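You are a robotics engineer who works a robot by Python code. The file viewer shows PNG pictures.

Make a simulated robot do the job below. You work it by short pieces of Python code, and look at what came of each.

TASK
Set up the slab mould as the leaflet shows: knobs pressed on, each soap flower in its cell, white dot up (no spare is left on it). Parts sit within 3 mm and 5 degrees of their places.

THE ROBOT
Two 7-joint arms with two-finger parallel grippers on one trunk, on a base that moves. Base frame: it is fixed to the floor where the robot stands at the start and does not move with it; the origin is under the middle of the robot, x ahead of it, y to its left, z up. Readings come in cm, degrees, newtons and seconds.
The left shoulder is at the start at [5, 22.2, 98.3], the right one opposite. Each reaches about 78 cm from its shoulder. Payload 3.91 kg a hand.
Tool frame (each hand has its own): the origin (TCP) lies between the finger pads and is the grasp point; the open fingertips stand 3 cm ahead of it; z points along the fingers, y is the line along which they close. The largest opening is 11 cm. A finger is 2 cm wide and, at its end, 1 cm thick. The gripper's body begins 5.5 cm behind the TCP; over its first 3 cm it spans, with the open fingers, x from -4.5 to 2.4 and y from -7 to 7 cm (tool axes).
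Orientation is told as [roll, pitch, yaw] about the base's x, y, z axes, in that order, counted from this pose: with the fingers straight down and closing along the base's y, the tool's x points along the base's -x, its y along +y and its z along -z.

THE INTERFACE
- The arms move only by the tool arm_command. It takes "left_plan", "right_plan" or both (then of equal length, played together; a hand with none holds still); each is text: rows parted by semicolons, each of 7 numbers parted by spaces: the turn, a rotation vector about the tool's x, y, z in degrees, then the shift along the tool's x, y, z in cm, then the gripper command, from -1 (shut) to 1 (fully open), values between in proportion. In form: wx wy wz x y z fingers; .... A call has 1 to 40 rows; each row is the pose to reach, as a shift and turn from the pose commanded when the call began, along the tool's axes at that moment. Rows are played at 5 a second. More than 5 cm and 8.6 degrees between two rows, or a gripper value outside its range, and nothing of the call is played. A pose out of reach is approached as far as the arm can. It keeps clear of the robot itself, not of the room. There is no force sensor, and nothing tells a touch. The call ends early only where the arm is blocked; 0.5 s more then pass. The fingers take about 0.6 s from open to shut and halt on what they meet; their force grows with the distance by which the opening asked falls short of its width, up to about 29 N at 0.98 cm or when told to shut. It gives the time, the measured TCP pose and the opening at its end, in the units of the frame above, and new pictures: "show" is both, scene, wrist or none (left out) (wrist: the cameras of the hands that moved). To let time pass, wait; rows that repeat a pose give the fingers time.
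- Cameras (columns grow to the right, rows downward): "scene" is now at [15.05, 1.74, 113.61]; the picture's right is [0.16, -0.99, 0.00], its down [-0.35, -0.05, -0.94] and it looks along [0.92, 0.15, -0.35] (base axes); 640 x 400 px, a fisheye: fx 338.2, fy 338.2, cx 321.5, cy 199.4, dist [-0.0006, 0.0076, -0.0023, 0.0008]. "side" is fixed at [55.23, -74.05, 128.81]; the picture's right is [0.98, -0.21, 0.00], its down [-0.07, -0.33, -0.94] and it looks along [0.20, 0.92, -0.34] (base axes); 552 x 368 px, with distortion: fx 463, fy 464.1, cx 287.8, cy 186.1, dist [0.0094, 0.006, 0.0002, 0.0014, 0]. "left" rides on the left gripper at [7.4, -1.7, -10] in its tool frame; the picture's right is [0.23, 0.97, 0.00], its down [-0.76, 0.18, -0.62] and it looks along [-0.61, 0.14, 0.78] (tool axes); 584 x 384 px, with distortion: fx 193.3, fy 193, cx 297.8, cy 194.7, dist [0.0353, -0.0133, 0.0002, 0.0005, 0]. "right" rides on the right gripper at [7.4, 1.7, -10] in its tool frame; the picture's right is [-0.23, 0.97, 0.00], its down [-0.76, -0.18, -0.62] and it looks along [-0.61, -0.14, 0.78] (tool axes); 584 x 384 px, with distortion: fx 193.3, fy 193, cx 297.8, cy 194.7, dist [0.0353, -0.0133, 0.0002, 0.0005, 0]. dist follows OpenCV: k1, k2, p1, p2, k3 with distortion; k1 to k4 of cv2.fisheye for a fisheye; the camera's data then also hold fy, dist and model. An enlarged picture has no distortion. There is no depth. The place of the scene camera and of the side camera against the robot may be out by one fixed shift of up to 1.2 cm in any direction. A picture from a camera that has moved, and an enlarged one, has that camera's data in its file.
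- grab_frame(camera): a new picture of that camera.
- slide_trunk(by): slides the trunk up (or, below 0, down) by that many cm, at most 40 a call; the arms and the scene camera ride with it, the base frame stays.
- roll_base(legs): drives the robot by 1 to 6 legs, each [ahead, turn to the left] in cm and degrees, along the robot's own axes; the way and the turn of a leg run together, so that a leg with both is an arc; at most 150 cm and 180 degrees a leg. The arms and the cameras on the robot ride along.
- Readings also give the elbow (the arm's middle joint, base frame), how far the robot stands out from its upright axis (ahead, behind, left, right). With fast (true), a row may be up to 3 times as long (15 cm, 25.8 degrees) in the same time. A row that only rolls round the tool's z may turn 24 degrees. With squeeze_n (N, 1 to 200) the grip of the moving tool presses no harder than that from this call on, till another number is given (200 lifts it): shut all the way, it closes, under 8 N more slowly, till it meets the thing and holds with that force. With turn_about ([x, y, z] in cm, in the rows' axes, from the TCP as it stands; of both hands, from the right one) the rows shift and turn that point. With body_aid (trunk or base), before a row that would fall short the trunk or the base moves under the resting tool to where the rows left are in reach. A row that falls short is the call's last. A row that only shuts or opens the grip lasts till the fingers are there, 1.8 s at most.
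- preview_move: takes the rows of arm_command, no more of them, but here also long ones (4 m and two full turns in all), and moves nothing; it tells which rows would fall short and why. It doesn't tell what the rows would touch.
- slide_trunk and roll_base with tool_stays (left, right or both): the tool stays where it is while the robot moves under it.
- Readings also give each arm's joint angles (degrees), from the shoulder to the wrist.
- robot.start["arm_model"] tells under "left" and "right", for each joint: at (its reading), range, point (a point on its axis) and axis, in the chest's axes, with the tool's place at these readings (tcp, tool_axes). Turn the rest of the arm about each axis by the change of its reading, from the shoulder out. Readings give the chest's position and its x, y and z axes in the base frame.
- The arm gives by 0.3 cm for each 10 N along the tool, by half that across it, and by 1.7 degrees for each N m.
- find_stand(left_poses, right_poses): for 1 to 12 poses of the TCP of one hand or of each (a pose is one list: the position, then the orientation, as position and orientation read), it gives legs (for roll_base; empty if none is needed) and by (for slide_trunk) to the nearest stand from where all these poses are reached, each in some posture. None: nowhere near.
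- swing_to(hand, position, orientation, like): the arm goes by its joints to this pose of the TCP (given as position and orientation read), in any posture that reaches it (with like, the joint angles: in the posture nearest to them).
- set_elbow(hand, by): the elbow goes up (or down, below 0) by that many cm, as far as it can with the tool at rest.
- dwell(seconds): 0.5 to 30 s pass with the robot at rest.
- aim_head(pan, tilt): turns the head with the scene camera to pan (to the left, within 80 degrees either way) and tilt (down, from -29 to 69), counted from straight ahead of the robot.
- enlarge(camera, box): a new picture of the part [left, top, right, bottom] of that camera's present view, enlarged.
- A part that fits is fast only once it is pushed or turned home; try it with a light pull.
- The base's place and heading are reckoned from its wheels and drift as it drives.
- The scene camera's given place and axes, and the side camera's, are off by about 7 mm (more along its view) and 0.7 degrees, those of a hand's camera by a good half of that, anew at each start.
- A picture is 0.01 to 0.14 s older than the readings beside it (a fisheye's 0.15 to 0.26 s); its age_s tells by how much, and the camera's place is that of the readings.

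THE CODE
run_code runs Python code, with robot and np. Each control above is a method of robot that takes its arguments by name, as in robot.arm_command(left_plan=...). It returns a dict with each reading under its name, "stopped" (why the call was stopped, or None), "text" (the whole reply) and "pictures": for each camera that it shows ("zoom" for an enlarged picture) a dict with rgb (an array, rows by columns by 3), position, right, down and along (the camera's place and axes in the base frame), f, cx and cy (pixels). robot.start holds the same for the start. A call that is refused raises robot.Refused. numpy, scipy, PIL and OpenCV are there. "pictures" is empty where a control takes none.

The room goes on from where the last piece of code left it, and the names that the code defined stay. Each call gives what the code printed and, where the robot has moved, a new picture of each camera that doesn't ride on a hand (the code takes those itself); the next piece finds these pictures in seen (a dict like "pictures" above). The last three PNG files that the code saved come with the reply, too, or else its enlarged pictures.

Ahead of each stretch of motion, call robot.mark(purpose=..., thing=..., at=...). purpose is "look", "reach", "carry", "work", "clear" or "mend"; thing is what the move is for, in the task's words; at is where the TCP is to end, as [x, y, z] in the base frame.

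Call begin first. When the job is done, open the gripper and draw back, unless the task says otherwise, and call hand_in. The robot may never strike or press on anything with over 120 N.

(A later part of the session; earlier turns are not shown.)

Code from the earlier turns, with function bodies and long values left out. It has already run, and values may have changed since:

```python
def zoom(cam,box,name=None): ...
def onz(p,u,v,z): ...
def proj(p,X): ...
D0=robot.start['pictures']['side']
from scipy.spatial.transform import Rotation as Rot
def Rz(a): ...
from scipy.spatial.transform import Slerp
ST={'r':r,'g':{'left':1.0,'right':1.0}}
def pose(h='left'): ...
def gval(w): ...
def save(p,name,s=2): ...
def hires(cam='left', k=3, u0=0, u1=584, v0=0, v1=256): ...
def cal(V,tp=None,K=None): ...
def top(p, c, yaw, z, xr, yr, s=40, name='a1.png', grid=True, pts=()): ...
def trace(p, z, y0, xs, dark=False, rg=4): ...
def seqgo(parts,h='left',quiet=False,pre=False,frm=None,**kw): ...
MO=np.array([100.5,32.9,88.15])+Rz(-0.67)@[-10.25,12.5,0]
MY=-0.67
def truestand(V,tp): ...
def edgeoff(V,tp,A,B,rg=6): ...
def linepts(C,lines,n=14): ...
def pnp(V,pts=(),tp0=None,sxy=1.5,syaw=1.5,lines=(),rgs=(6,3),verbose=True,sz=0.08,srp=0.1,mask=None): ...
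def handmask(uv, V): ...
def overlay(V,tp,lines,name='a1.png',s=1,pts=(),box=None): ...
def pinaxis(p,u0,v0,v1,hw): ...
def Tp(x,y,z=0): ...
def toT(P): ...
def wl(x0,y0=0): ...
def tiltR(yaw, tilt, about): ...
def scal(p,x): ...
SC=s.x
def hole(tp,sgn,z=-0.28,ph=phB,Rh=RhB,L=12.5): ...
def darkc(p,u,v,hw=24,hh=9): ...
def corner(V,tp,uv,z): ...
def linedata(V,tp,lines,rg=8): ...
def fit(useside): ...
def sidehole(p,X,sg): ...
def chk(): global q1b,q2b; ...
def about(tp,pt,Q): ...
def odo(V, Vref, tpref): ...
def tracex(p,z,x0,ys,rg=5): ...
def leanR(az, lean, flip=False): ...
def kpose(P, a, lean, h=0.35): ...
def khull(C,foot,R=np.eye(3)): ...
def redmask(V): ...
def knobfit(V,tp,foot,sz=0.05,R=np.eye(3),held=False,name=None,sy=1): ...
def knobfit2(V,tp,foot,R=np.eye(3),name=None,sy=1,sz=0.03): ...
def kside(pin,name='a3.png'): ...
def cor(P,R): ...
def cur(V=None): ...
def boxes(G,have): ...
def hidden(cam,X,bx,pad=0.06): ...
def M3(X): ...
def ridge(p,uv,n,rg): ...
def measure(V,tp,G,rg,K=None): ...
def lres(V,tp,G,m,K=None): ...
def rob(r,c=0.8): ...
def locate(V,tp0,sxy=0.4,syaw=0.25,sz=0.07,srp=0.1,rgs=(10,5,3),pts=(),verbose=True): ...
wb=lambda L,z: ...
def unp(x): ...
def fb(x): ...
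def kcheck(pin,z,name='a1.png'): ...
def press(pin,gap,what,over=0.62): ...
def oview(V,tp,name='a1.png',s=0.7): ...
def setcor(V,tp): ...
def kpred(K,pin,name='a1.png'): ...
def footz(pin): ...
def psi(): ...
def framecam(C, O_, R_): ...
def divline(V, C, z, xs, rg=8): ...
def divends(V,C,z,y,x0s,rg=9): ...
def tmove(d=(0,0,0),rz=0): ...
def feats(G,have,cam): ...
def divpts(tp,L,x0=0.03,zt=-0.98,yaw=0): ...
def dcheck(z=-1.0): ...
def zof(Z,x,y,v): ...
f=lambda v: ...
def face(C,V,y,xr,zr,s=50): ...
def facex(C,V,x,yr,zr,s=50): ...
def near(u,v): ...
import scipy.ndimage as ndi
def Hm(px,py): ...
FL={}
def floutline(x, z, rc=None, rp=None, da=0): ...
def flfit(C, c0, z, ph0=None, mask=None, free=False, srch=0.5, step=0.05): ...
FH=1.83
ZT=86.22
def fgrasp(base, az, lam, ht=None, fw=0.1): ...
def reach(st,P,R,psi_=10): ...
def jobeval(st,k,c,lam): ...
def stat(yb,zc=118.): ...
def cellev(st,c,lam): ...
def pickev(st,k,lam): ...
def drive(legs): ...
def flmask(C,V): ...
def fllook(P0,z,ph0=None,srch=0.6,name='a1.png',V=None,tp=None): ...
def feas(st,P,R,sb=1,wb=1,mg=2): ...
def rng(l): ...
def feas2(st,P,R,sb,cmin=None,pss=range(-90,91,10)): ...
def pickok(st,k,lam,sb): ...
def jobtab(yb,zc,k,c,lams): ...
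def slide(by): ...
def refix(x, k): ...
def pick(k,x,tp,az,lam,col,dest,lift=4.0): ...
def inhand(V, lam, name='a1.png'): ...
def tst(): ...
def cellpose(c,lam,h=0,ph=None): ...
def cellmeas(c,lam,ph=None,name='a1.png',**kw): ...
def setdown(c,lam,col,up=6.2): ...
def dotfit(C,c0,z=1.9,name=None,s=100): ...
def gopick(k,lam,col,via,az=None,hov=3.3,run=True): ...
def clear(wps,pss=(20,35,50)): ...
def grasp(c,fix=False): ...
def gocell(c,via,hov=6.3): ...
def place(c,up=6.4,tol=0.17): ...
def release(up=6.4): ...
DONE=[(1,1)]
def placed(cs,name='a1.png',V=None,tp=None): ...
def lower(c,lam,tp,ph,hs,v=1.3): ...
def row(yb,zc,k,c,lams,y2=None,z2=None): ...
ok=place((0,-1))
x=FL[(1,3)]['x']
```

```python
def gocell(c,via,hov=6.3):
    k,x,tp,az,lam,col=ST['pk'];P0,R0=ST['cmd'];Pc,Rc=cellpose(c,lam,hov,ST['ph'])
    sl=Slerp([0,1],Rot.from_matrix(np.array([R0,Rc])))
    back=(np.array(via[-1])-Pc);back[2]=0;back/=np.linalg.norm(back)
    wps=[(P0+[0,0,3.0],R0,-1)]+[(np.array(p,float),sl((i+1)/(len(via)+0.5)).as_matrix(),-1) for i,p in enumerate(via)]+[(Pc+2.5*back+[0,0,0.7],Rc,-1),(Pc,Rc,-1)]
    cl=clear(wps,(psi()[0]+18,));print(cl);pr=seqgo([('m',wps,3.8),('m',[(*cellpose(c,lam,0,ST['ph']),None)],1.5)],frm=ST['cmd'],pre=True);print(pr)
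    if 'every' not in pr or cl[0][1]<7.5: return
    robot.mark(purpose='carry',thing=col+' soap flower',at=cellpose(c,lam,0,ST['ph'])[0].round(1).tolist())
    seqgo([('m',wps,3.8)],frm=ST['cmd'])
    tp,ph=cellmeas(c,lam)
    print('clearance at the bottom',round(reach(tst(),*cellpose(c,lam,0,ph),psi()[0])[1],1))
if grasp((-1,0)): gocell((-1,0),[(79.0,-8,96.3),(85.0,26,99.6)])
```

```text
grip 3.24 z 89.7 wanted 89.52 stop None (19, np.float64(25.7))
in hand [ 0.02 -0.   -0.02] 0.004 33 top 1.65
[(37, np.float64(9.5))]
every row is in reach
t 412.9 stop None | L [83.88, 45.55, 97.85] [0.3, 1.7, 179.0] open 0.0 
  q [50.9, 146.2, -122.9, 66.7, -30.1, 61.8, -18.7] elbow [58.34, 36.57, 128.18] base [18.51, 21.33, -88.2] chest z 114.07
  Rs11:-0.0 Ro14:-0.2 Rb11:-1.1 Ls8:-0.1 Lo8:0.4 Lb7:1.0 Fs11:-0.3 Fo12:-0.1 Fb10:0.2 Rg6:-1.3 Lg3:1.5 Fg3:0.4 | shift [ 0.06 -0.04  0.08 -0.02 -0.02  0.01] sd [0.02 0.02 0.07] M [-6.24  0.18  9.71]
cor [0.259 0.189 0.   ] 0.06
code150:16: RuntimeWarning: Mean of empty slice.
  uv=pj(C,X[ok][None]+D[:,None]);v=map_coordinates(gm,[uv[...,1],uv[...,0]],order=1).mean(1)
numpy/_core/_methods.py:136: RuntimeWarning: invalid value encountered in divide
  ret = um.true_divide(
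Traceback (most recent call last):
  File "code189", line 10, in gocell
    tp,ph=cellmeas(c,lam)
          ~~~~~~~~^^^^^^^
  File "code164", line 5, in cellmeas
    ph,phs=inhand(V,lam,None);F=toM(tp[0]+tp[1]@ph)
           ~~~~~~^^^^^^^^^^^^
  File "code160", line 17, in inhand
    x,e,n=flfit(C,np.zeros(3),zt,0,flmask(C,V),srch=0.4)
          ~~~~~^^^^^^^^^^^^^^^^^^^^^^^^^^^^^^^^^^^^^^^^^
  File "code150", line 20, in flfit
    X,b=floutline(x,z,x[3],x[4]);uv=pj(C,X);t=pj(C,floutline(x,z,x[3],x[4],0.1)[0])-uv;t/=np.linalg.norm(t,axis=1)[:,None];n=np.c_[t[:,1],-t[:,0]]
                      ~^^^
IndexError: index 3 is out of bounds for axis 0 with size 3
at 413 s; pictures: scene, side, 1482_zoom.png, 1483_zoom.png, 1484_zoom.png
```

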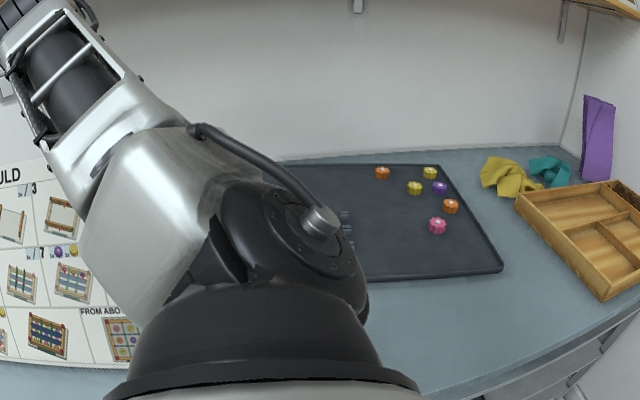

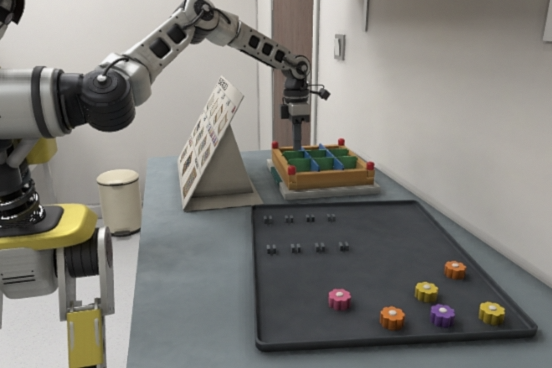

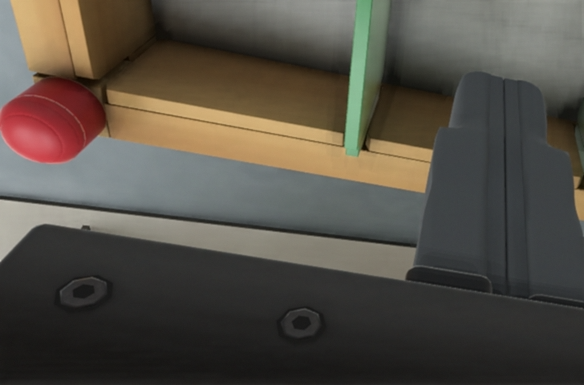

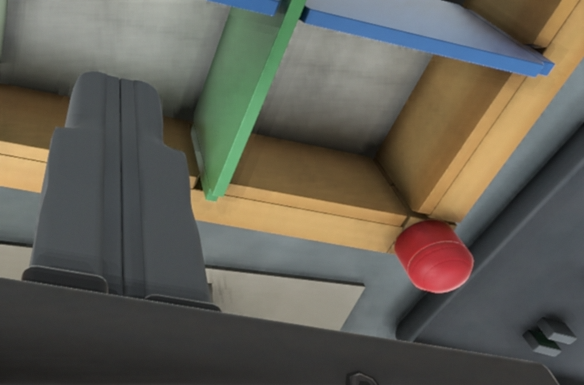

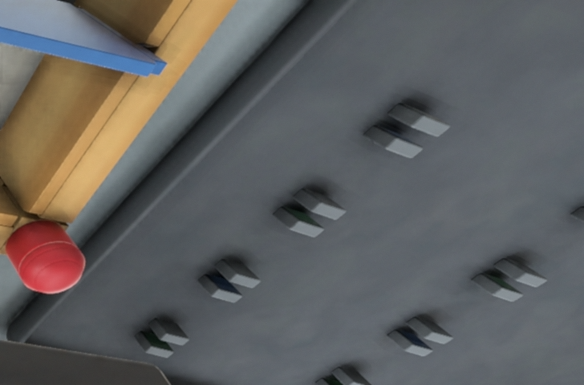

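```python
Zf=scal(zoom('side',[294,268,386,330]),SC);save(Zf,'a1.png',2)
im=Zf['rgb'].astype(int);m=(im.min(2)>190)&(im.max(2)-im.min(2)<25);lab,n=ndi.label(m);cs=ndi.center_of_mass(m,lab,range(1,n+1));sz=ndi.sum(m,lab,range(1,n+1));print([(np.round(c),s_) for c,s_ in zip(cs,sz) if s_>50])
c=min([c for c,s_ in zip(cs,sz) if s_>50],key=lambda c:np.hypot(c[0]-170,c[1]-276));P0=onz(Zf,c[1],c[0],88.2)
xp,e,n=flfit(Zf,P0,88.05);print('pink',xp.round(2),e,n)
for k in ((2,3),(3,2),(3,3),(4,1),(4,3)):
    W=FL[k]['P']+[0,0,1.2];u,v=proj(D0,W);Zk=scal(zoom('side',[float(u-46),float(v-31),float(u+46),float(v+31)]),SC);print(k,flfit(Zk,FL[k]['P'],88.05)[0][:3].round(2))
```

```text
[(array([155., 273.]), np.float64(712.0))]
pink [ 77.16 -15.   -10.27   1.18   0.52] 0.005726016393053115 56
(2, 3) [ 83.17 -21.09   0.28]
(3, 2) [ 91.33 -15.72   5.35]
(3, 3) [ 90.6  -21.96  16.38]
(4, 1) [ 99.48 -10.33  -0.61]
(4, 3) [ 98.03 -22.82  10.38]
at 413 s; pictures: a1.png
```

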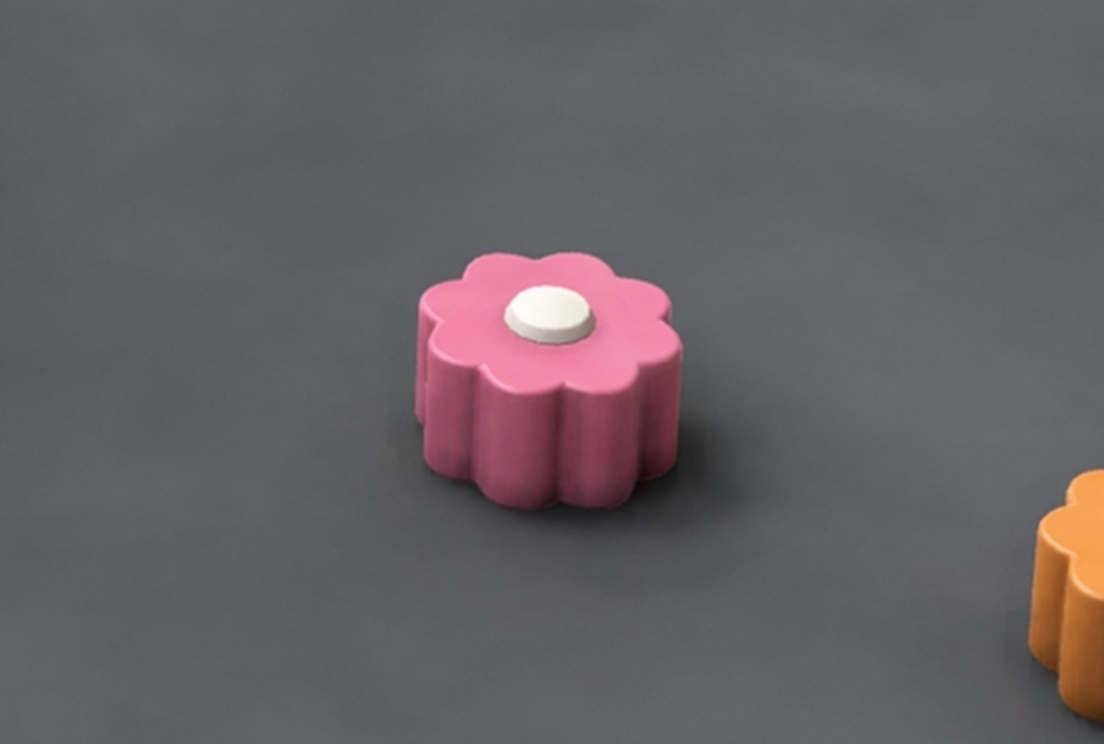

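```python
FL[(1,3)]['x']=np.r_[xp[:2]+[-0.05,-0.25],xp[2:]]
ST['cmd']=cur()
_mark=robot.mark
def gopick(k,lam,col,via,az=None,hov=3.3,run=True,purpose='reach'):
    x=FL[k]['x'];az=pickev(tst(),k,lam)[1] if az is None else az
    Pg,Rg=fgrasp([x[0],x[1],ZT],az,lam);Ph=Pg+[0,0,hov]
    P0,R0=ST['cmd'];sl=Slerp([0,1],Rot.from_matrix(np.array([R0,Rg])))
    back=(np.array(via[-1])-Ph);back[2]=0;back/=np.linalg.norm(back)
    wps=[(np.array(p,float),sl((i+1)/(len(via)+1)).as_matrix(),gval(4.3)) for i,p in enumerate(via)]+[(Ph+2.5*back+[0,0,1.0],Rg,gval(4.8)),(Ph,Rg,gval(4.8))]
    cl=clear(wps,(psi()[0]+5,))
    print('az',round(az,1),'grasp psi',rng(feas(tst(),Pg,Rg)),'D',round(reach(tst(),Pg,Rg)[0],1),cl)
    pr=seqgo([('m',wps,4.2),('m',[(Pg,Rg,None)],1.5)],frm=ST['cmd'],pre=True);print(pr)
    if 'every' not in pr or not run or cl[0][1]<7.5: return
    robot.mark(purpose=purpose,thing=col+' soap flower',at=Pg.round(1).tolist())
    seqgo([('m',wps,4.2)],frm=ST['cmd']);print(psi())
    xx,e,n,tp,V=fllook(np.r_[x[:2],0],88.05,x[2],srch=1.0)
    print(xx[:3].round(2),round(e,3),n,'expected',x[:3].round(2),'tool',tp[0].round(2),'cmd',ST['cmd'][0].round(2))
    ST['pk']=(k,xx,tp,az,lam,col)
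print(psi())
gopick((1,3),7,'pink',[(85.5,32,99.0),(80.5,-1,95.8)],az=xp[2],purpose='mend')
```

```text
(27, np.float64(10.2))
az -10.3 grasp psi 0..75 D 46.6 [(32, np.float64(10.3))]
every row is in reach
t 416.9 stop None | L [76.74, -15.59, 92.7] [-0.2, 6.8, 169.8] open 4.76 
  q [-36.0, 135.9, -21.3, 83.0, -32.6, 43.4, 55.5] elbow [62.6, 3.98, 129.5] base [18.51, 21.33, -88.2] chest z 113.96
(19, np.float64(25.5))
[ 77.15 -15.31 -10.32] 0.007 56 expected [ 77.11 -15.25 -10.27] tool [ 77.12 -15.29  92.65] cmd [ 76.94 -15.22  92.89]
at 417 s; pictures: scene, side, a1.png
```

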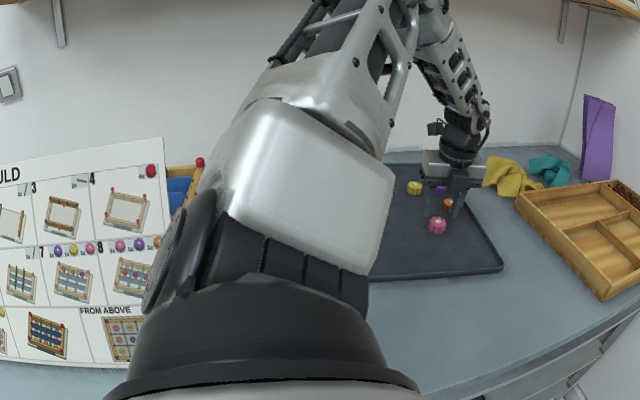

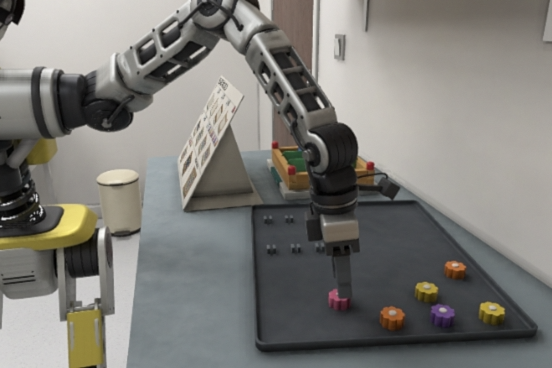

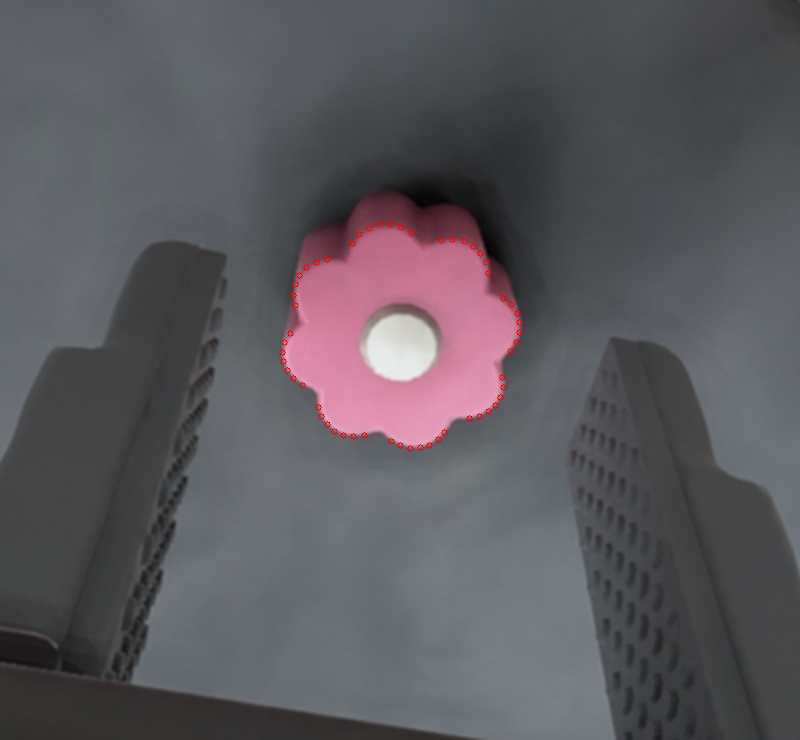

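```python
def grasp(c,sq=22,deep=0.15,lift=3.0):
    k,x,tp,az,lam,col=ST['pk']
    az=az+((x[2]-az+22.5)%45-22.5)
    Pd,Rd=fgrasp([x[0],x[1],ZT],az,lam);d=Pd-tp[0]-[0,0,deep];Q=Rd@tp[1].T
    P,R=ST['cmd'];P=P+d;R=Q@R
    seqgo([('m',[(P+[0,0,2.1],R,None),(P,R,gval(4.4))],1.2),('g',-1,1)],frm=ST['cmd'],quiet=True,squeeze_n=sq)
    ST['zg']=pose()[0][2];print('grip',ST['r']['left_opening'],'z',ST['zg'],'wanted',(Pd[2]-deep).round(2),'stop',ST['r']['stopped'],psi())
    def look():
        V=hires(u0=195,u1=390);V['open']=ST['r']['left_opening'];V['have']='';ST['ph']=inhand(V,lam,'a1.png')[0]
        P_,R_=fgrasp([0,0,0],0,lam);C=cal(V,(P_,R_));zt=FH-(ST['zg']-(P_[2]+ZT));x_=flfit(C,np.zeros(3),zt,0,flmask(C,V),srch=0.3,free=True)[0];print('   size',round(x_[3]+x_[4],3))
    look()
    if not 2.9<ST['r']['left_opening']<3.45: return False
    robot.mark(purpose='carry',thing=col+' soap flower',at=cellpose(c,lam,0,ST['ph'])[0].round(1).tolist())
    seqgo([('m',[(P+[0,0,lift],R,-1)],1.0)],frm=ST['cmd'])
    if not 2.9<ST['r']['left_opening']<3.45: return False
    look();return True
print(grasp((-1,0)))
u,v=proj(D0,cur()[0]);zoom('side',[float(u-46),float(v-12),float(u+46),float(v+50)],'a2.png');
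```

```text
grip 3.21 z 89.55 wanted 89.44 stop None (17, np.float64(25.5))
in hand [ 0.05 -0.   -0.52] 0.005 31 top 1.87
   size 1.697
t 420.5 stop None | L [76.65, -15.32, 92.64] [0.0, 7.3, 169.8] open 3.21 
  q [-36.0, 136.5, -21.6, 83.9, -32.9, 42.4, 56.2] elbow [62.42, 4.15, 129.82] base [18.51, 21.33, -88.2] chest z 113.96
in hand [ 0.04 -0.02 -1.39] 0.012 31 top 1.87
   size 1.692
True
at 420 s; pictures: scene, side, a1.png, a2.png
```

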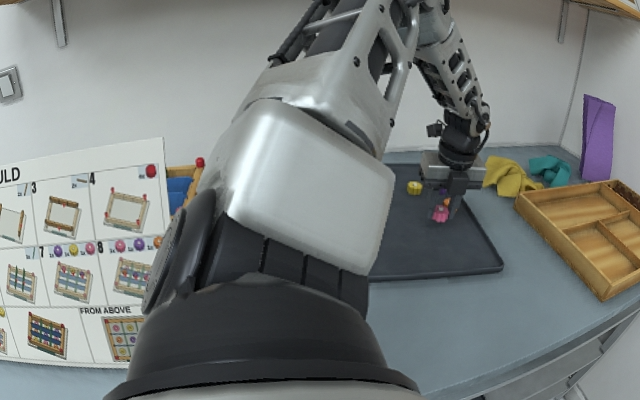

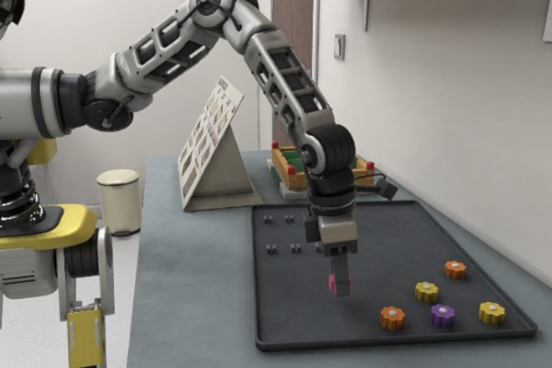

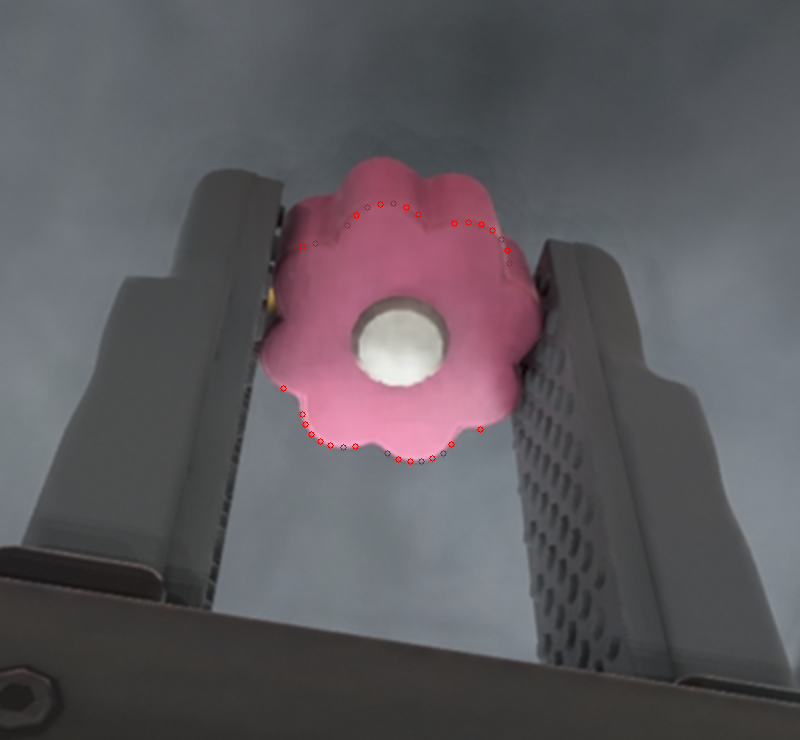

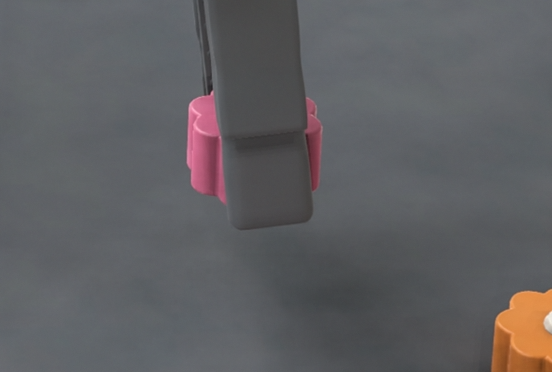

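```python
def gocell(c,via,hov=6.3,v=3.0):
    k,x,tp,az,lam,col=ST['pk'];P0,R0=ST['cmd'];Pc,Rc=cellpose(c,lam,hov,ST['ph'])
    sl=Slerp([0,1],Rot.from_matrix(np.array([R0,Rc])))
    back=(np.array(via[-1])-Pc);back[2]=0;back/=np.linalg.norm(back)
    wps=[(np.array(p,float),sl((i+1)/(len(via)+0.5)).as_matrix(),-1) for i,p in enumerate(via)]+[(Pc+2.5*back+[0,0,0.7],Rc,-1),(Pc,Rc,-1)]
    cl=clear(wps,(psi()[0]+18,));print(cl);pr=seqgo([('m',wps,v),('m',[(*cellpose(c,lam,0,ST['ph']),None)],1.5)],frm=ST['cmd'],pre=True);print(pr)
    if 'every' not in pr or cl[0][1]<7.5: return
    seqgo([('m',wps,v)],frm=ST['cmd'])
    if ST['r']['left_opening']<2.9: print('LOST');return
    tp,ph=cellmeas(c,lam)
    print('clearance at the bottom',[(ps,round(reach(tst(),*cellpose(c,lam,0,ph),ps)[1],1)) for ps in (psi()[0],15,5)])
gocell((-1,0),[(80.0,-3,95.8),(85.0,26,99.5)])
```

```text
[(36, np.float64(9.1))]
every row is in reach
t 425.4 stop None | L [83.61, 45.37, 97.87] [-0.1, 7.0, 179.1] open 3.21 
  q [43.6, 146.8, -127.4, 73.8, -17.8, 51.1, -25.3] elbow [58.0, 34.87, 130.68] base [18.51, 21.33, -88.2] chest z 114.01
  Rs12:0.0 Ro14:-0.1 Rb10:-1.1 Ls8:-0.2 Lo9:0.3 Lb9:0.8 Fs8:-0.4 Fo6:-0.1 Fb8:-0.0 Rg6:-0.7 Lg3:1.6 | shift [-0.04 -0.01  0.02 -0.02 -0.03  0.02] sd [0.02 0.02 0.06] M [-6.56 -0.02  9.69]
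cor [0.223 0.183 0.   ] 0.08
in hand [ 0.06  0.01 -0.07] 0.004 31 top 1.87
flower off centre [ 0.04 -0.    6.36] rpy [ -0.1   7.  179.1] psi (17, np.float64(10.4))
clearance at the bottom [(17, np.float64(6.7)), (15, np.float64(6.8)), (5, np.float64(7.4))]
at 425 s; pictures: scene, side, a1.png
```

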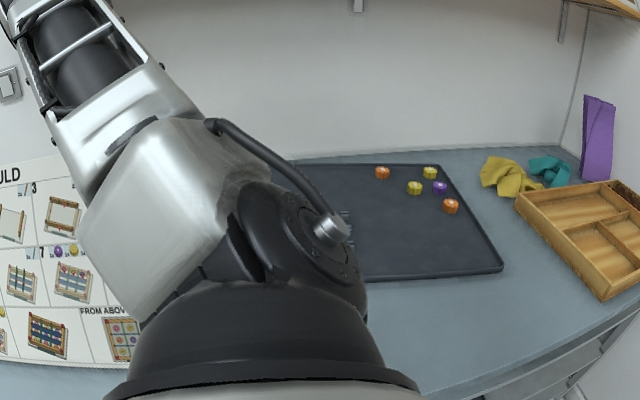

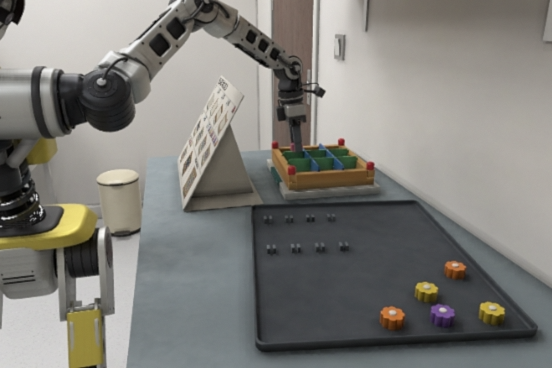

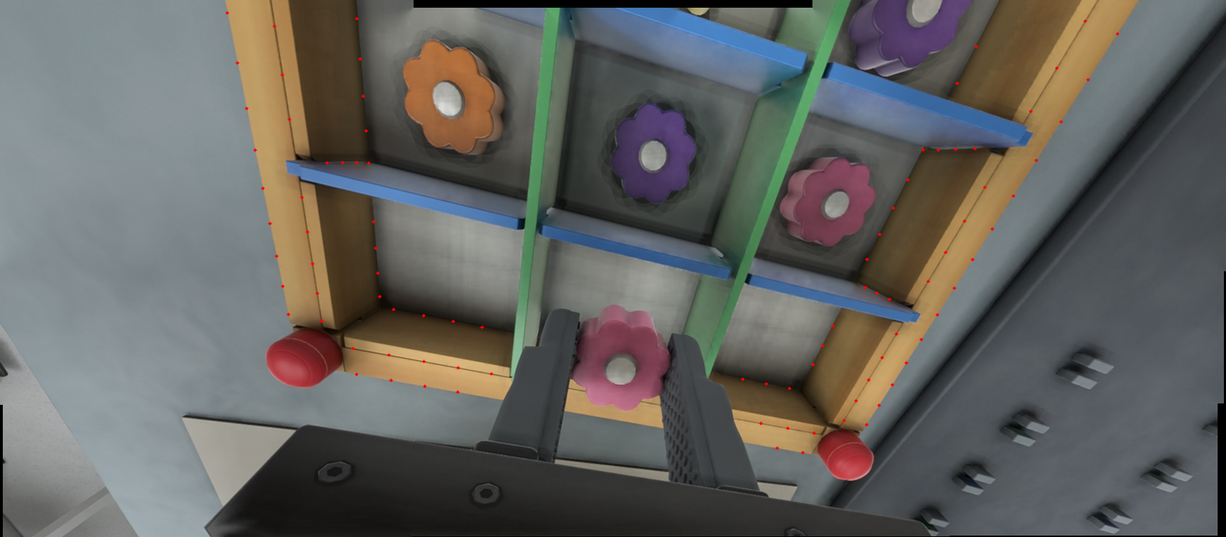

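```python
FF=np.array([-0.03,0.03,0])
ok=place((-1,0),up=6.6)
if ok: DONE.append((-1,0));placed(DONE)
else: oview(ST['V'],ST['tp'],'a1.png')
```

```text
Rs9:-0.0 Ro9:0.3 Rb9:-1.7 Ls6:-0.2 Lo6:0.3 Lb4:1.7 Fs1:-1.7 Fo1:-0.8 Fb7:-0.6 Rg6:-0.1 Lg3:0.5 | shift [ 0.05  0.04  0.09 -0.01 -0.06  0.  ] sd [0.01 0.02 0.06] M [-6.65  0.02  3.24]
cor [0.273 0.223 0.   ] 0.08
in hand [ 0.06  0.01 -0.24] 0.004 32 top 1.87
flower off centre [-0.04  0.05 -0.09] rpy [ -0.2   7.1 179.7] psi (17, np.float64(6.5))
t 429.5 stop None | L [83.5, 45.51, 97.83] [-0.2, 7.0, 179.7] open 3.74 
  q [43.3, 147.0, -127.4, 74.1, -17.8, 51.1, -24.8] elbow [58.02, 35.02, 130.76] base [18.51, 21.33, -88.2] chest z 114.01
  Rs12:-0.0 Ro14:-0.2 Rb11:-1.2 Ls8:-0.2 Lo8:0.3 Lb9:0.9 Fs10:-0.2 Fo9:-0.1 Fb10:0.1 Rg6:-0.7 Lg3:1.9 | shift [-0.06 -0.09  0.09 -0.03 -0.03 -0.04] sd [0.02 0.02 0.06] M [-6.68  0.03  9.86]
cor [0.216 0.137 0.   ] 0.05
numpy/_core/fromnumeric.py:3860: RuntimeWarning: Mean of empty slice.
  return _methods._mean(a, axis=axis, dtype=dtype,
numpy/_core/_methods.py:144: RuntimeWarning: invalid value encountered in scalar divide
  ret = ret.dtype.type(ret / rcount)
code166:4: RuntimeWarning: invalid value encountered in divide
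  hi=np.median(sat[(r>1.0)&(r<1.2)]);lo=np.median(sat[r<0.25]);w=np.clip((hi-sat)/(hi-lo),0,1);m=(w>0.5)&(r<1.1)
(1, 1) off [-0.4 -0.4] turn -9.0 res nan 0 | dot (array([0., 0.]), np.float64(2.48))
code166:4: RuntimeWarning: divide by zero encountered in divide
  hi=np.median(sat[(r>1.0)&(r<1.2)]);lo=np.median(sat[r<0.25]);w=np.clip((hi-sat)/(hi-lo),0,1);m=(w>0.5)&(r<1.1)
(1, 0) off [-0.42 -0.17] turn 6.0 res 0.01 3 | dot (array([0.  , 0.01]), np.float64(2.48))
(1, -1) off [-0.02 -0.06] turn 0.2 res 0.005 27 | dot (array([0.3 , 0.05]), np.float64(0.87))
(0, 1) off [ 0.01 -0.18] turn 0.7 res 0.005 55 | dot (array([-0.01, -0.16]), np.float64(0.56))
(0, 0) off [ 0.   -0.03] turn -0.3 res 0.009 56 | dot (array([-0.01, -0.03]), np.float64(0.57))
(0, -1) off [ 0.04 -0.06] turn -0.1 res 0.007 56 | dot (array([ 0.04, -0.08]), np.float64(0.57))
(-1, 0) off [-0.03  0.03] turn 0.1 res 0.006 56 | dot (array([-0.02,  0.06]), np.float64(0.55))
at 430 s; pictures: scene, side, a1.png
```

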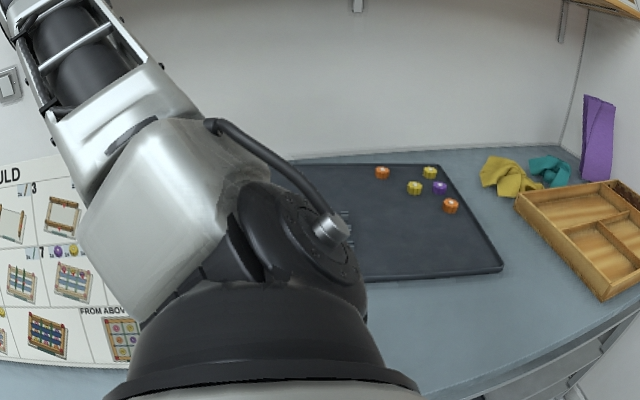

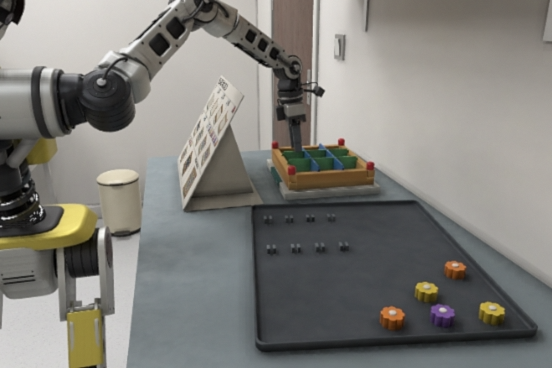

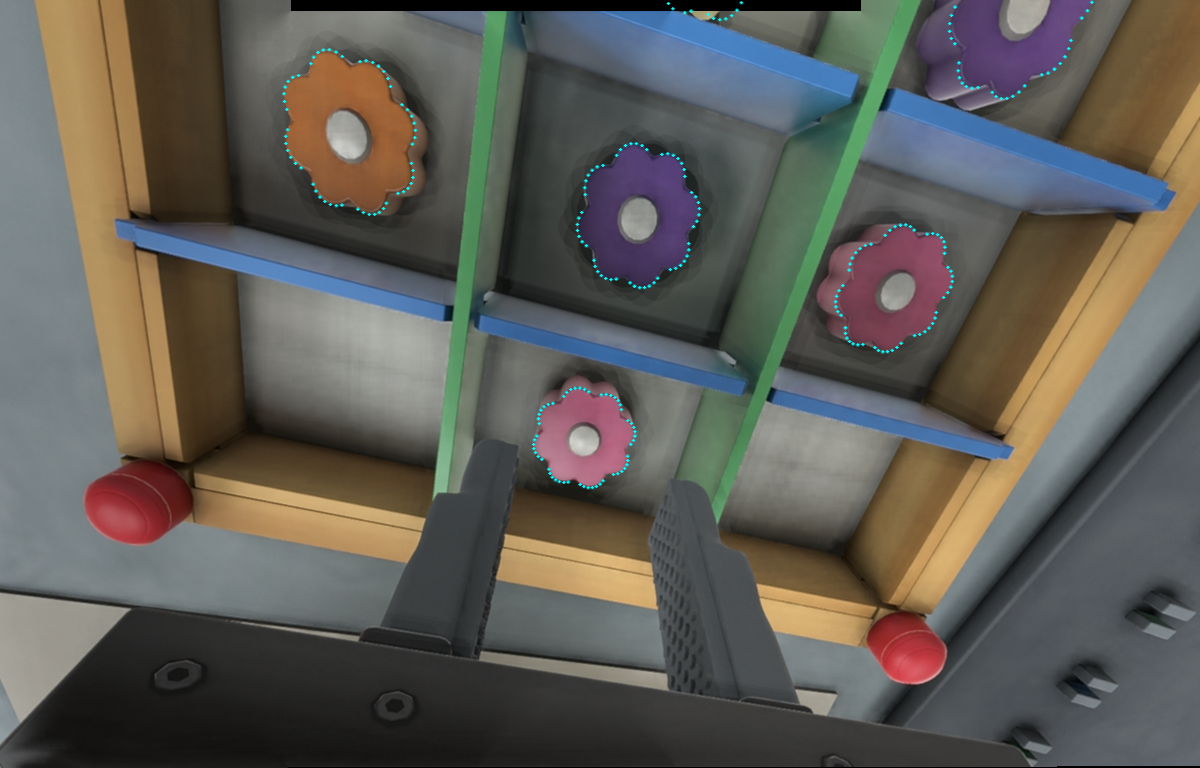

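```python
FL[(2,3)]['x'][:2]+=[-0.12,0.03]
gopick((2,3),9,'orange',[(85.3,31,98.9),(84,-3,95.8)],az=FL[(2,3)]['x'][2]-45)
```

```text
az -44.7 grasp psi -5..45 D 54.1 [(22, np.float64(10.6))]
every row is in reach
t 433.8 stop None | L [82.54, -21.59, 92.98] [-0.1, 8.8, 135.5] open 4.76 
  q [-55.2, 135.3, -14.9, 54.6, -12.4, 51.4, 4.2] elbow [62.93, -0.4, 123.99] base [18.51, 21.33, -88.2] chest z 114.13
(11, np.float64(25.7))
[ 83.04 -21.46   0.29] 0.007 55 expected [ 83.17 -21.36   0.27] tool [ 82.81 -21.36  92.94] cmd [ 82.99 -21.18  92.91]
at 434 s; pictures: scene, side, a1.png
```

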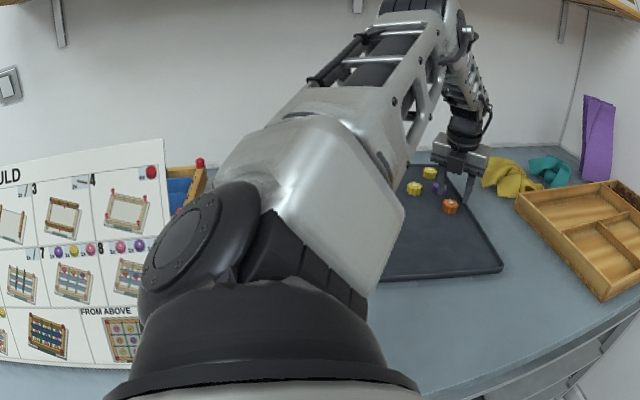

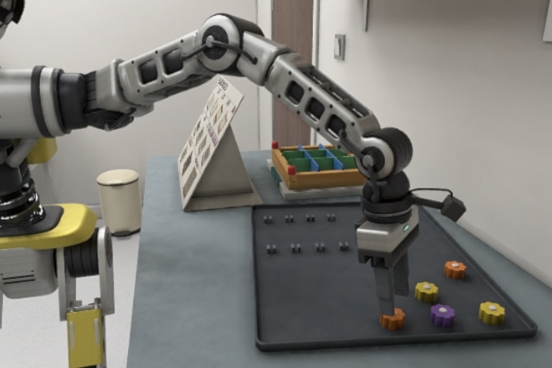

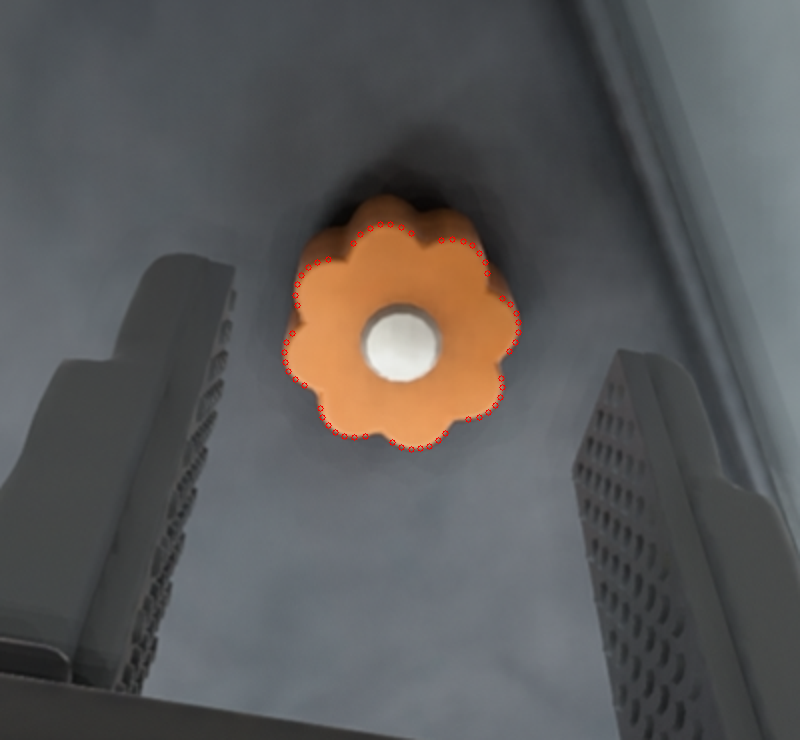

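```python
if grasp((-1,-1)): gocell((-1,-1),[(83.8,-8,95.9),(85.0,23,99.2)])
```

```text
grip 3.23 z 89.63 wanted 89.46 stop None (9, np.float64(25.5))
in hand [-0.02 -0.01 -0.43] 0.005 33 top 1.81
   size 1.705
t 437.3 stop None | L [82.57, -21.34, 92.66] [0.1, 9.1, 135.1] open 3.22 
  q [-55.3, 134.7, -14.5, 55.0, -13.0, 50.6, 3.8] elbow [63.18, -0.09, 124.17] base [18.51, 21.33, -88.2] chest z 114.13
in hand [-0.03 -0.03 -1.09] 0.01 33 top 1.81
   size 1.692
[(30, np.float64(10.1))]
every row is in reach
t 442.0 stop None | L [83.21, 37.56, 97.79] [0.1, 8.9, 179.1] open 3.22 
  q [29.9, 146.1, -120.0, 89.5, -10.4, 40.2, -21.0] elbow [58.67, 30.53, 134.16] base [18.51, 21.33, -88.2] chest z 114.12
  Rs8:0.0 Ro11:-0.2 Rb8:-0.7 Ls6:0.0 Lo4:0.3 Lb4:1.7 Fs9:-0.2 Fo10:0.0 Fb7:-0.0 Rg6:-0.4 Lg3:0.8 Fg3:0.6 | shift [ 0.05  0.09  0.07  0.04 -0.02  0.03] sd [0.02 0.02 0.06] M [-6.74 -7.8   9.72]
cor [0.267 0.224 0.   ] 0.08
in hand [-0.01 -0.    0.47] 0.005 32 top 1.81
flower off centre [-0.12  0.07  6.31] rpy [  0.    8.9 179.2] psi (11, np.float64(10.9))
clearance at the bottom [(11, np.float64(7.7)), (15, np.float64(7.5)), (5, np.float64(8.0))]
at 442 s; pictures: scene, side, a1.png
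```

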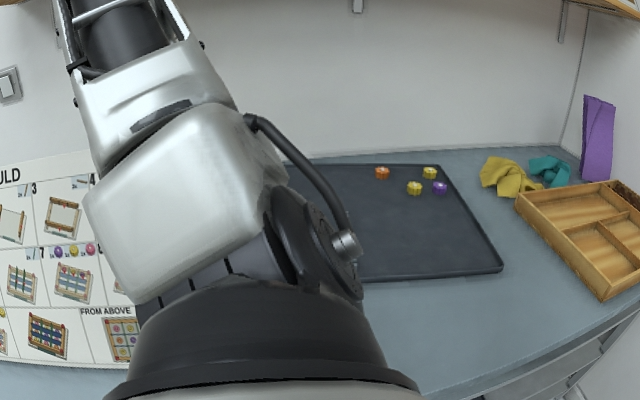

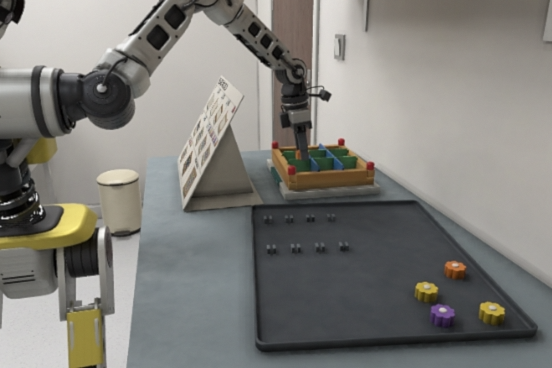

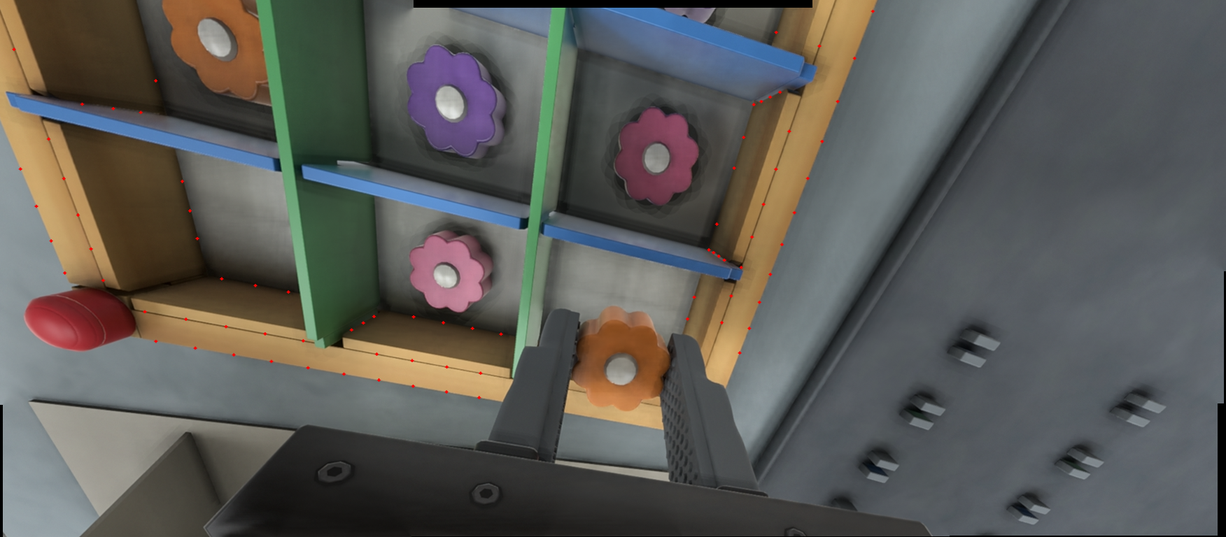

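```python
FF=np.array([-0.05,0.04,0])
ok=place((-1,-1),up=6.8)
if ok: DONE.append((-1,-1));placed([c for c in DONE if c[0]<1])
else: oview(ST['V'],ST['tp'],'a1.png')
if ok:
    x=FL[(3,2)]['x']
    for l in (11,12,13,14,16):
        print(l,[(round(az),rng(feas(tst(),*fgrasp([x[0],x[1],ZT],az,l))),round(reach(tst(),*fgrasp([x[0],x[1],ZT],az,l))[0],1)) for az in (x[2],x[2]-45)])
        for y2,z2 in ((33,114),(36,114),(39,114),(36,119)): print('     ',y2,z2,[(ps,round(reach(stat(y2,z2),*cellpose((-1,1),l),ps)[1],1)) for ps in (0,10,20,30)])
```

```text
Rs7:0.1 Ro10:-0.3 Rb7:-0.8 Lb1:1.3 Fs3:-0.1 Fo4:0.4 Fb6:0.2 Rg6:0.1 Fg3:-0.1 | shift [-0.03 -0.01  0.1   0.01 -0.01  0.02] sd [0.01 0.02 0.07] M [-6.49 -7.86  3.42]
cor [0.235 0.216 0.   ] 0.1
in hand [-0.01  0.    0.13] 0.004 32 top 1.81
flower off centre [0.12 0.01 0.01] rpy [ -0.    9.  179.2] psi (11, np.float64(7.5))
t 446.2 stop None | L [83.62, 37.45, 98.11] [-0.1, 8.8, 179.3] open 3.75 
  q [29.5, 146.0, -119.6, 89.0, -10.2, 40.8, -20.5] elbow [58.78, 30.41, 134.18] base [18.51, 21.33, -88.2] chest z 114.12
  Rs9:0.1 Ro11:-0.4 Rb8:-0.8 Ls6:-0.0 Lo5:0.2 Lb4:1.6 Fs12:-0.1 Fo13:0.1 Fb12:-0.1 Rg6:-0.1 Lg3:0.9 Fg3:0.7 | shift [-0.01 -0.02  0.08  0.02 -0.03  0.06] sd [0.02 0.02 0.06] M [-6.45 -7.92 10.02]
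cor [0.228 0.196 0.   ] 0.16
(0, 1) off [ 0.02 -0.24] turn 0.2 res 0.008 27 | dot (array([-0.01, -0.22]), np.float64(0.57))
(0, 0) off [ 0.01 -0.12] turn 0.1 res 0.007 55 | dot (array([-0.02, -0.1 ]), np.float64(0.57))
(0, -1) off [ 0.03 -0.14] turn 0.3 res 0.012 55 | dot (array([ 0.03, -0.12]), np.float64(0.56))
(-1, 0) off [-0.03 -0.01] turn 0.4 res 0.004 56 | dot (array([-0.02, -0.01]), np.float64(0.55))
(-1, -1) off [0.22 0.05] turn -0.0 res 0.004 56 | dot (array([0.18, 0.06]), np.float64(0.55))
11 [(5, '-', np.float64(57.5)), (-40, '-', np.float64(56.6))]
      33 114 [(0, np.float64(7.9)), (10, np.float64(7.3)), (20, np.float64(6.6)), (30, np.float64(5.8))]
      36 114 [(0, np.float64(8.2)), (10, np.float64(7.6)), (20, np.float64(7.0)), (30, np.float64(6.2))]
      39 114 [(0, np.float64(8.4)), (10, np.float64(7.9)), (20, np.float64(7.3)), (30, np.float64(6.5))]
      36 119 [(0, np.float64(9.1)), (10, np.float64(8.6)), (20, np.float64(7.9)), (30, np.float64(7.2))]
12 [(5, '-', np.float64(57.2)), (-40, '15..30', np.float64(56.2))]
      33 114 [(0, np.float64(7.7)), (10, np.float64(7.1)), (20, np.float64(6.5)), (30, np.float64(5.6))]
      36 114 [(0, np.float64(8.0)), (10, np.float64(7.4)), (20, np.float64(6.8)), (30, np.float64(6.0))]
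      39 114 [(0, np.float64(8.1)), (10, np.float64(7.7)), (20, np.float64(7.1)), (30, np.float64(6.3))]
      36 119 [(0, np.float64(8.8)), (10, np.float64(8.4)), (20, np.float64(7.7)), (30, np.float64(7.0))]
13 [(5, '-', np.float64(56.9)), (-40, '5..40', np.float64(55.9))]
      33 114 [(0, np.float64(7.5)), (10, np.float64(6.9)), (20, np.float64(6.3)), (30, np.float64(5.4))]
      36 114 [(0, np.float64(7.7)), (10, np.float64(7.2)), (20, np.float64(6.6)), (30, np.float64(5.8))]
      39 114 [(0, np.float64(7.9)), (10, np.float64(7.5)), (20, np.float64(6.9)), (30, np.float64(6.1))]
      36 119 [(0, np.float64(8.6)), (10, np.float64(8.2)), (20, np.float64(7.5)), (30, np.float64(6.8))]
14 [(5, '-', np.float64(56.7)), (-40, '0..45', np.float64(55.5))]
      33 114 [(0, np.float64(7.3)), (10, np.float64(6.7)), (20, np.float64(6.1)), (30, np.float64(5.2))]
      36 114 [(0, np.float64(7.5)), (10, np.float64(7.0)), (20, np.float64(6.4)), (30, np.float64(5.6))]
      39 114 [(0, np.float64(7.7)), (10, np.float64(7.3)), (20, np.float64(6.7)), (30, np.float64(5.9))]
      36 119 [(0, np.float64(8.4)), (10, np.float64(7.9)), (20, np.float64(7.3)), (30, np.float64(6.6))]
16 [(5, '-', np.float64(56.2)), (-40, '-10..55', np.float64(54.8))]
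      33 114 [(0, np.float64(6.9)), (10, np.float64(6.3)), (20, np.float64(5.7)), (30, np.float64(4.8))]
      36 114 [(0, np.float64(7.1)), (10, np.float64(6.6)), (20, np.float64(5.9)), (30, np.float64(5.2))]
      39 114 [(0, np.float64(7.3)), (10, np.float64(6.8)), (20, np.float64(6.2)), (30, np.float64(5.5))]
      36 119 [(0, np.float64(7.9)), (10, np.float64(7.4)), (20, np.float64(6.8)), (30, np.float64(6.1))]
at 446 s; pictures: scene, side, a1.png
```

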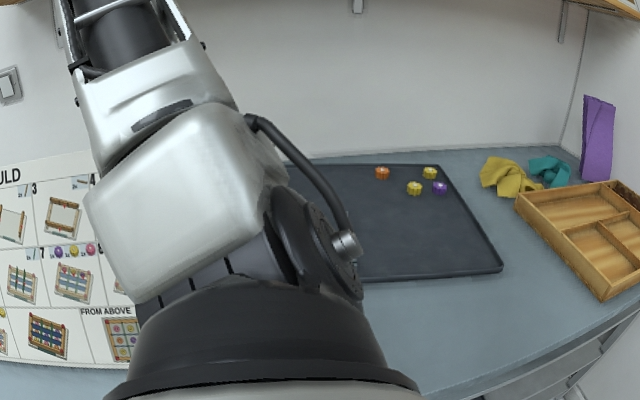

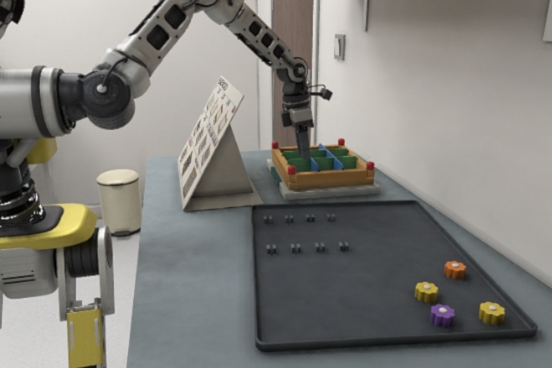

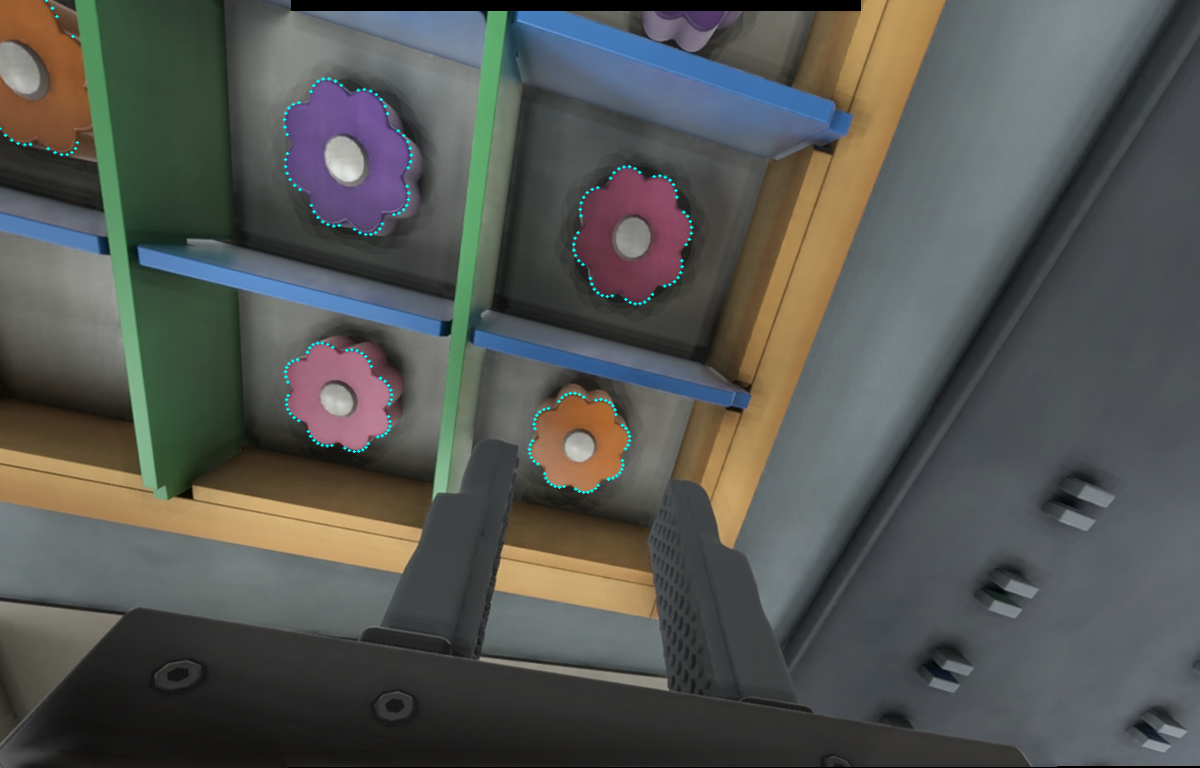

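```python
tp=ST['tp']
Zc=hires(k=6,u0=230,u1=410,v0=100,v1=220);Zc['open']=3.75
C=framecam(cal(Zc,tp),MO,Rz(MY));print(C['position'])
c0=np.array([-6.37,-7.87,0]);x,e,n=flfit(C,c0,FH,0,None,free=True,srch=0.3);print((x[:2]-c0[:2]).round(3),x[2:].round(3),e,dotfit(C,c0)[0]-c0[:2])
xs=np.array([-7.5,-6.5,-5.5,-4.5]);ys=np.array([-9.3,-8.4,-7.5,-6.6,-5.8])
print('R bottom',trace(C,0,-11.6,xs,rg=10).round(2),'R seam',trace(C,3.93,-12.1,xs,dark=True,rg=12).round(2),'R outer',trace(C,3.93,-13.4,xs,rg=10).round(2))
print('F bottom',tracex(C,0,-9.35,ys,rg=10).round(2),'F top',tracex(C,3.93,-9.35,ys,rg=8).round(2),'F seam',tracex(C,3.93,-9.85,ys,rg=8).round(2),'F outer',tracex(C,3.93,-11.15,ys,rg=8).round(2))
print('blue top',tracex(C,5.15,-3.4,ys,rg=12).round(2),tracex(C,5.15,-3.0,ys,rg=12).round(2),'green top',trace(C,5.15,-4.14,xs,rg=12).round(2),trace(C,5.15,-3.74,xs,rg=12).round(2))
_=top(C,(0,0),0,FH,(-13.5,-1.5),(-14,-2.5),85,'a1.png',pts=[(-6.37,-7.87)])
```

```text
[-0.783 -6.312 21.155]
[0.212 0.035] [0.045 1.178 0.519] 0.0032528270679301166 [0.188 0.042]
R bottom [-11.6  -11.64 -11.64 -11.64] R seam [-12.   -11.9  -12.14 -12.15] R outer [-13.41 -13.41 -13.41 -13.41]
F bottom [-9.34 -9.33 -9.34 -9.33 -9.48] F top [-9.33 -9.33 -9.33 -9.34 -9.44] F seam [-9.85 -9.85 -9.85 -9.85 -9.87] F outer [-11.09 -11.09 -11.09 -11.09 -10.99]
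blue top [-3.31 -3.32 -3.32 -3.31 -3.31] [-2.93 -2.92 -2.92 -2.92 -2.92] green top [-3.99 -4.12 -4.13 -4.14] [-3.75 -3.77 -3.77 -3.78]
at 446 s; pictures: a1.png
```

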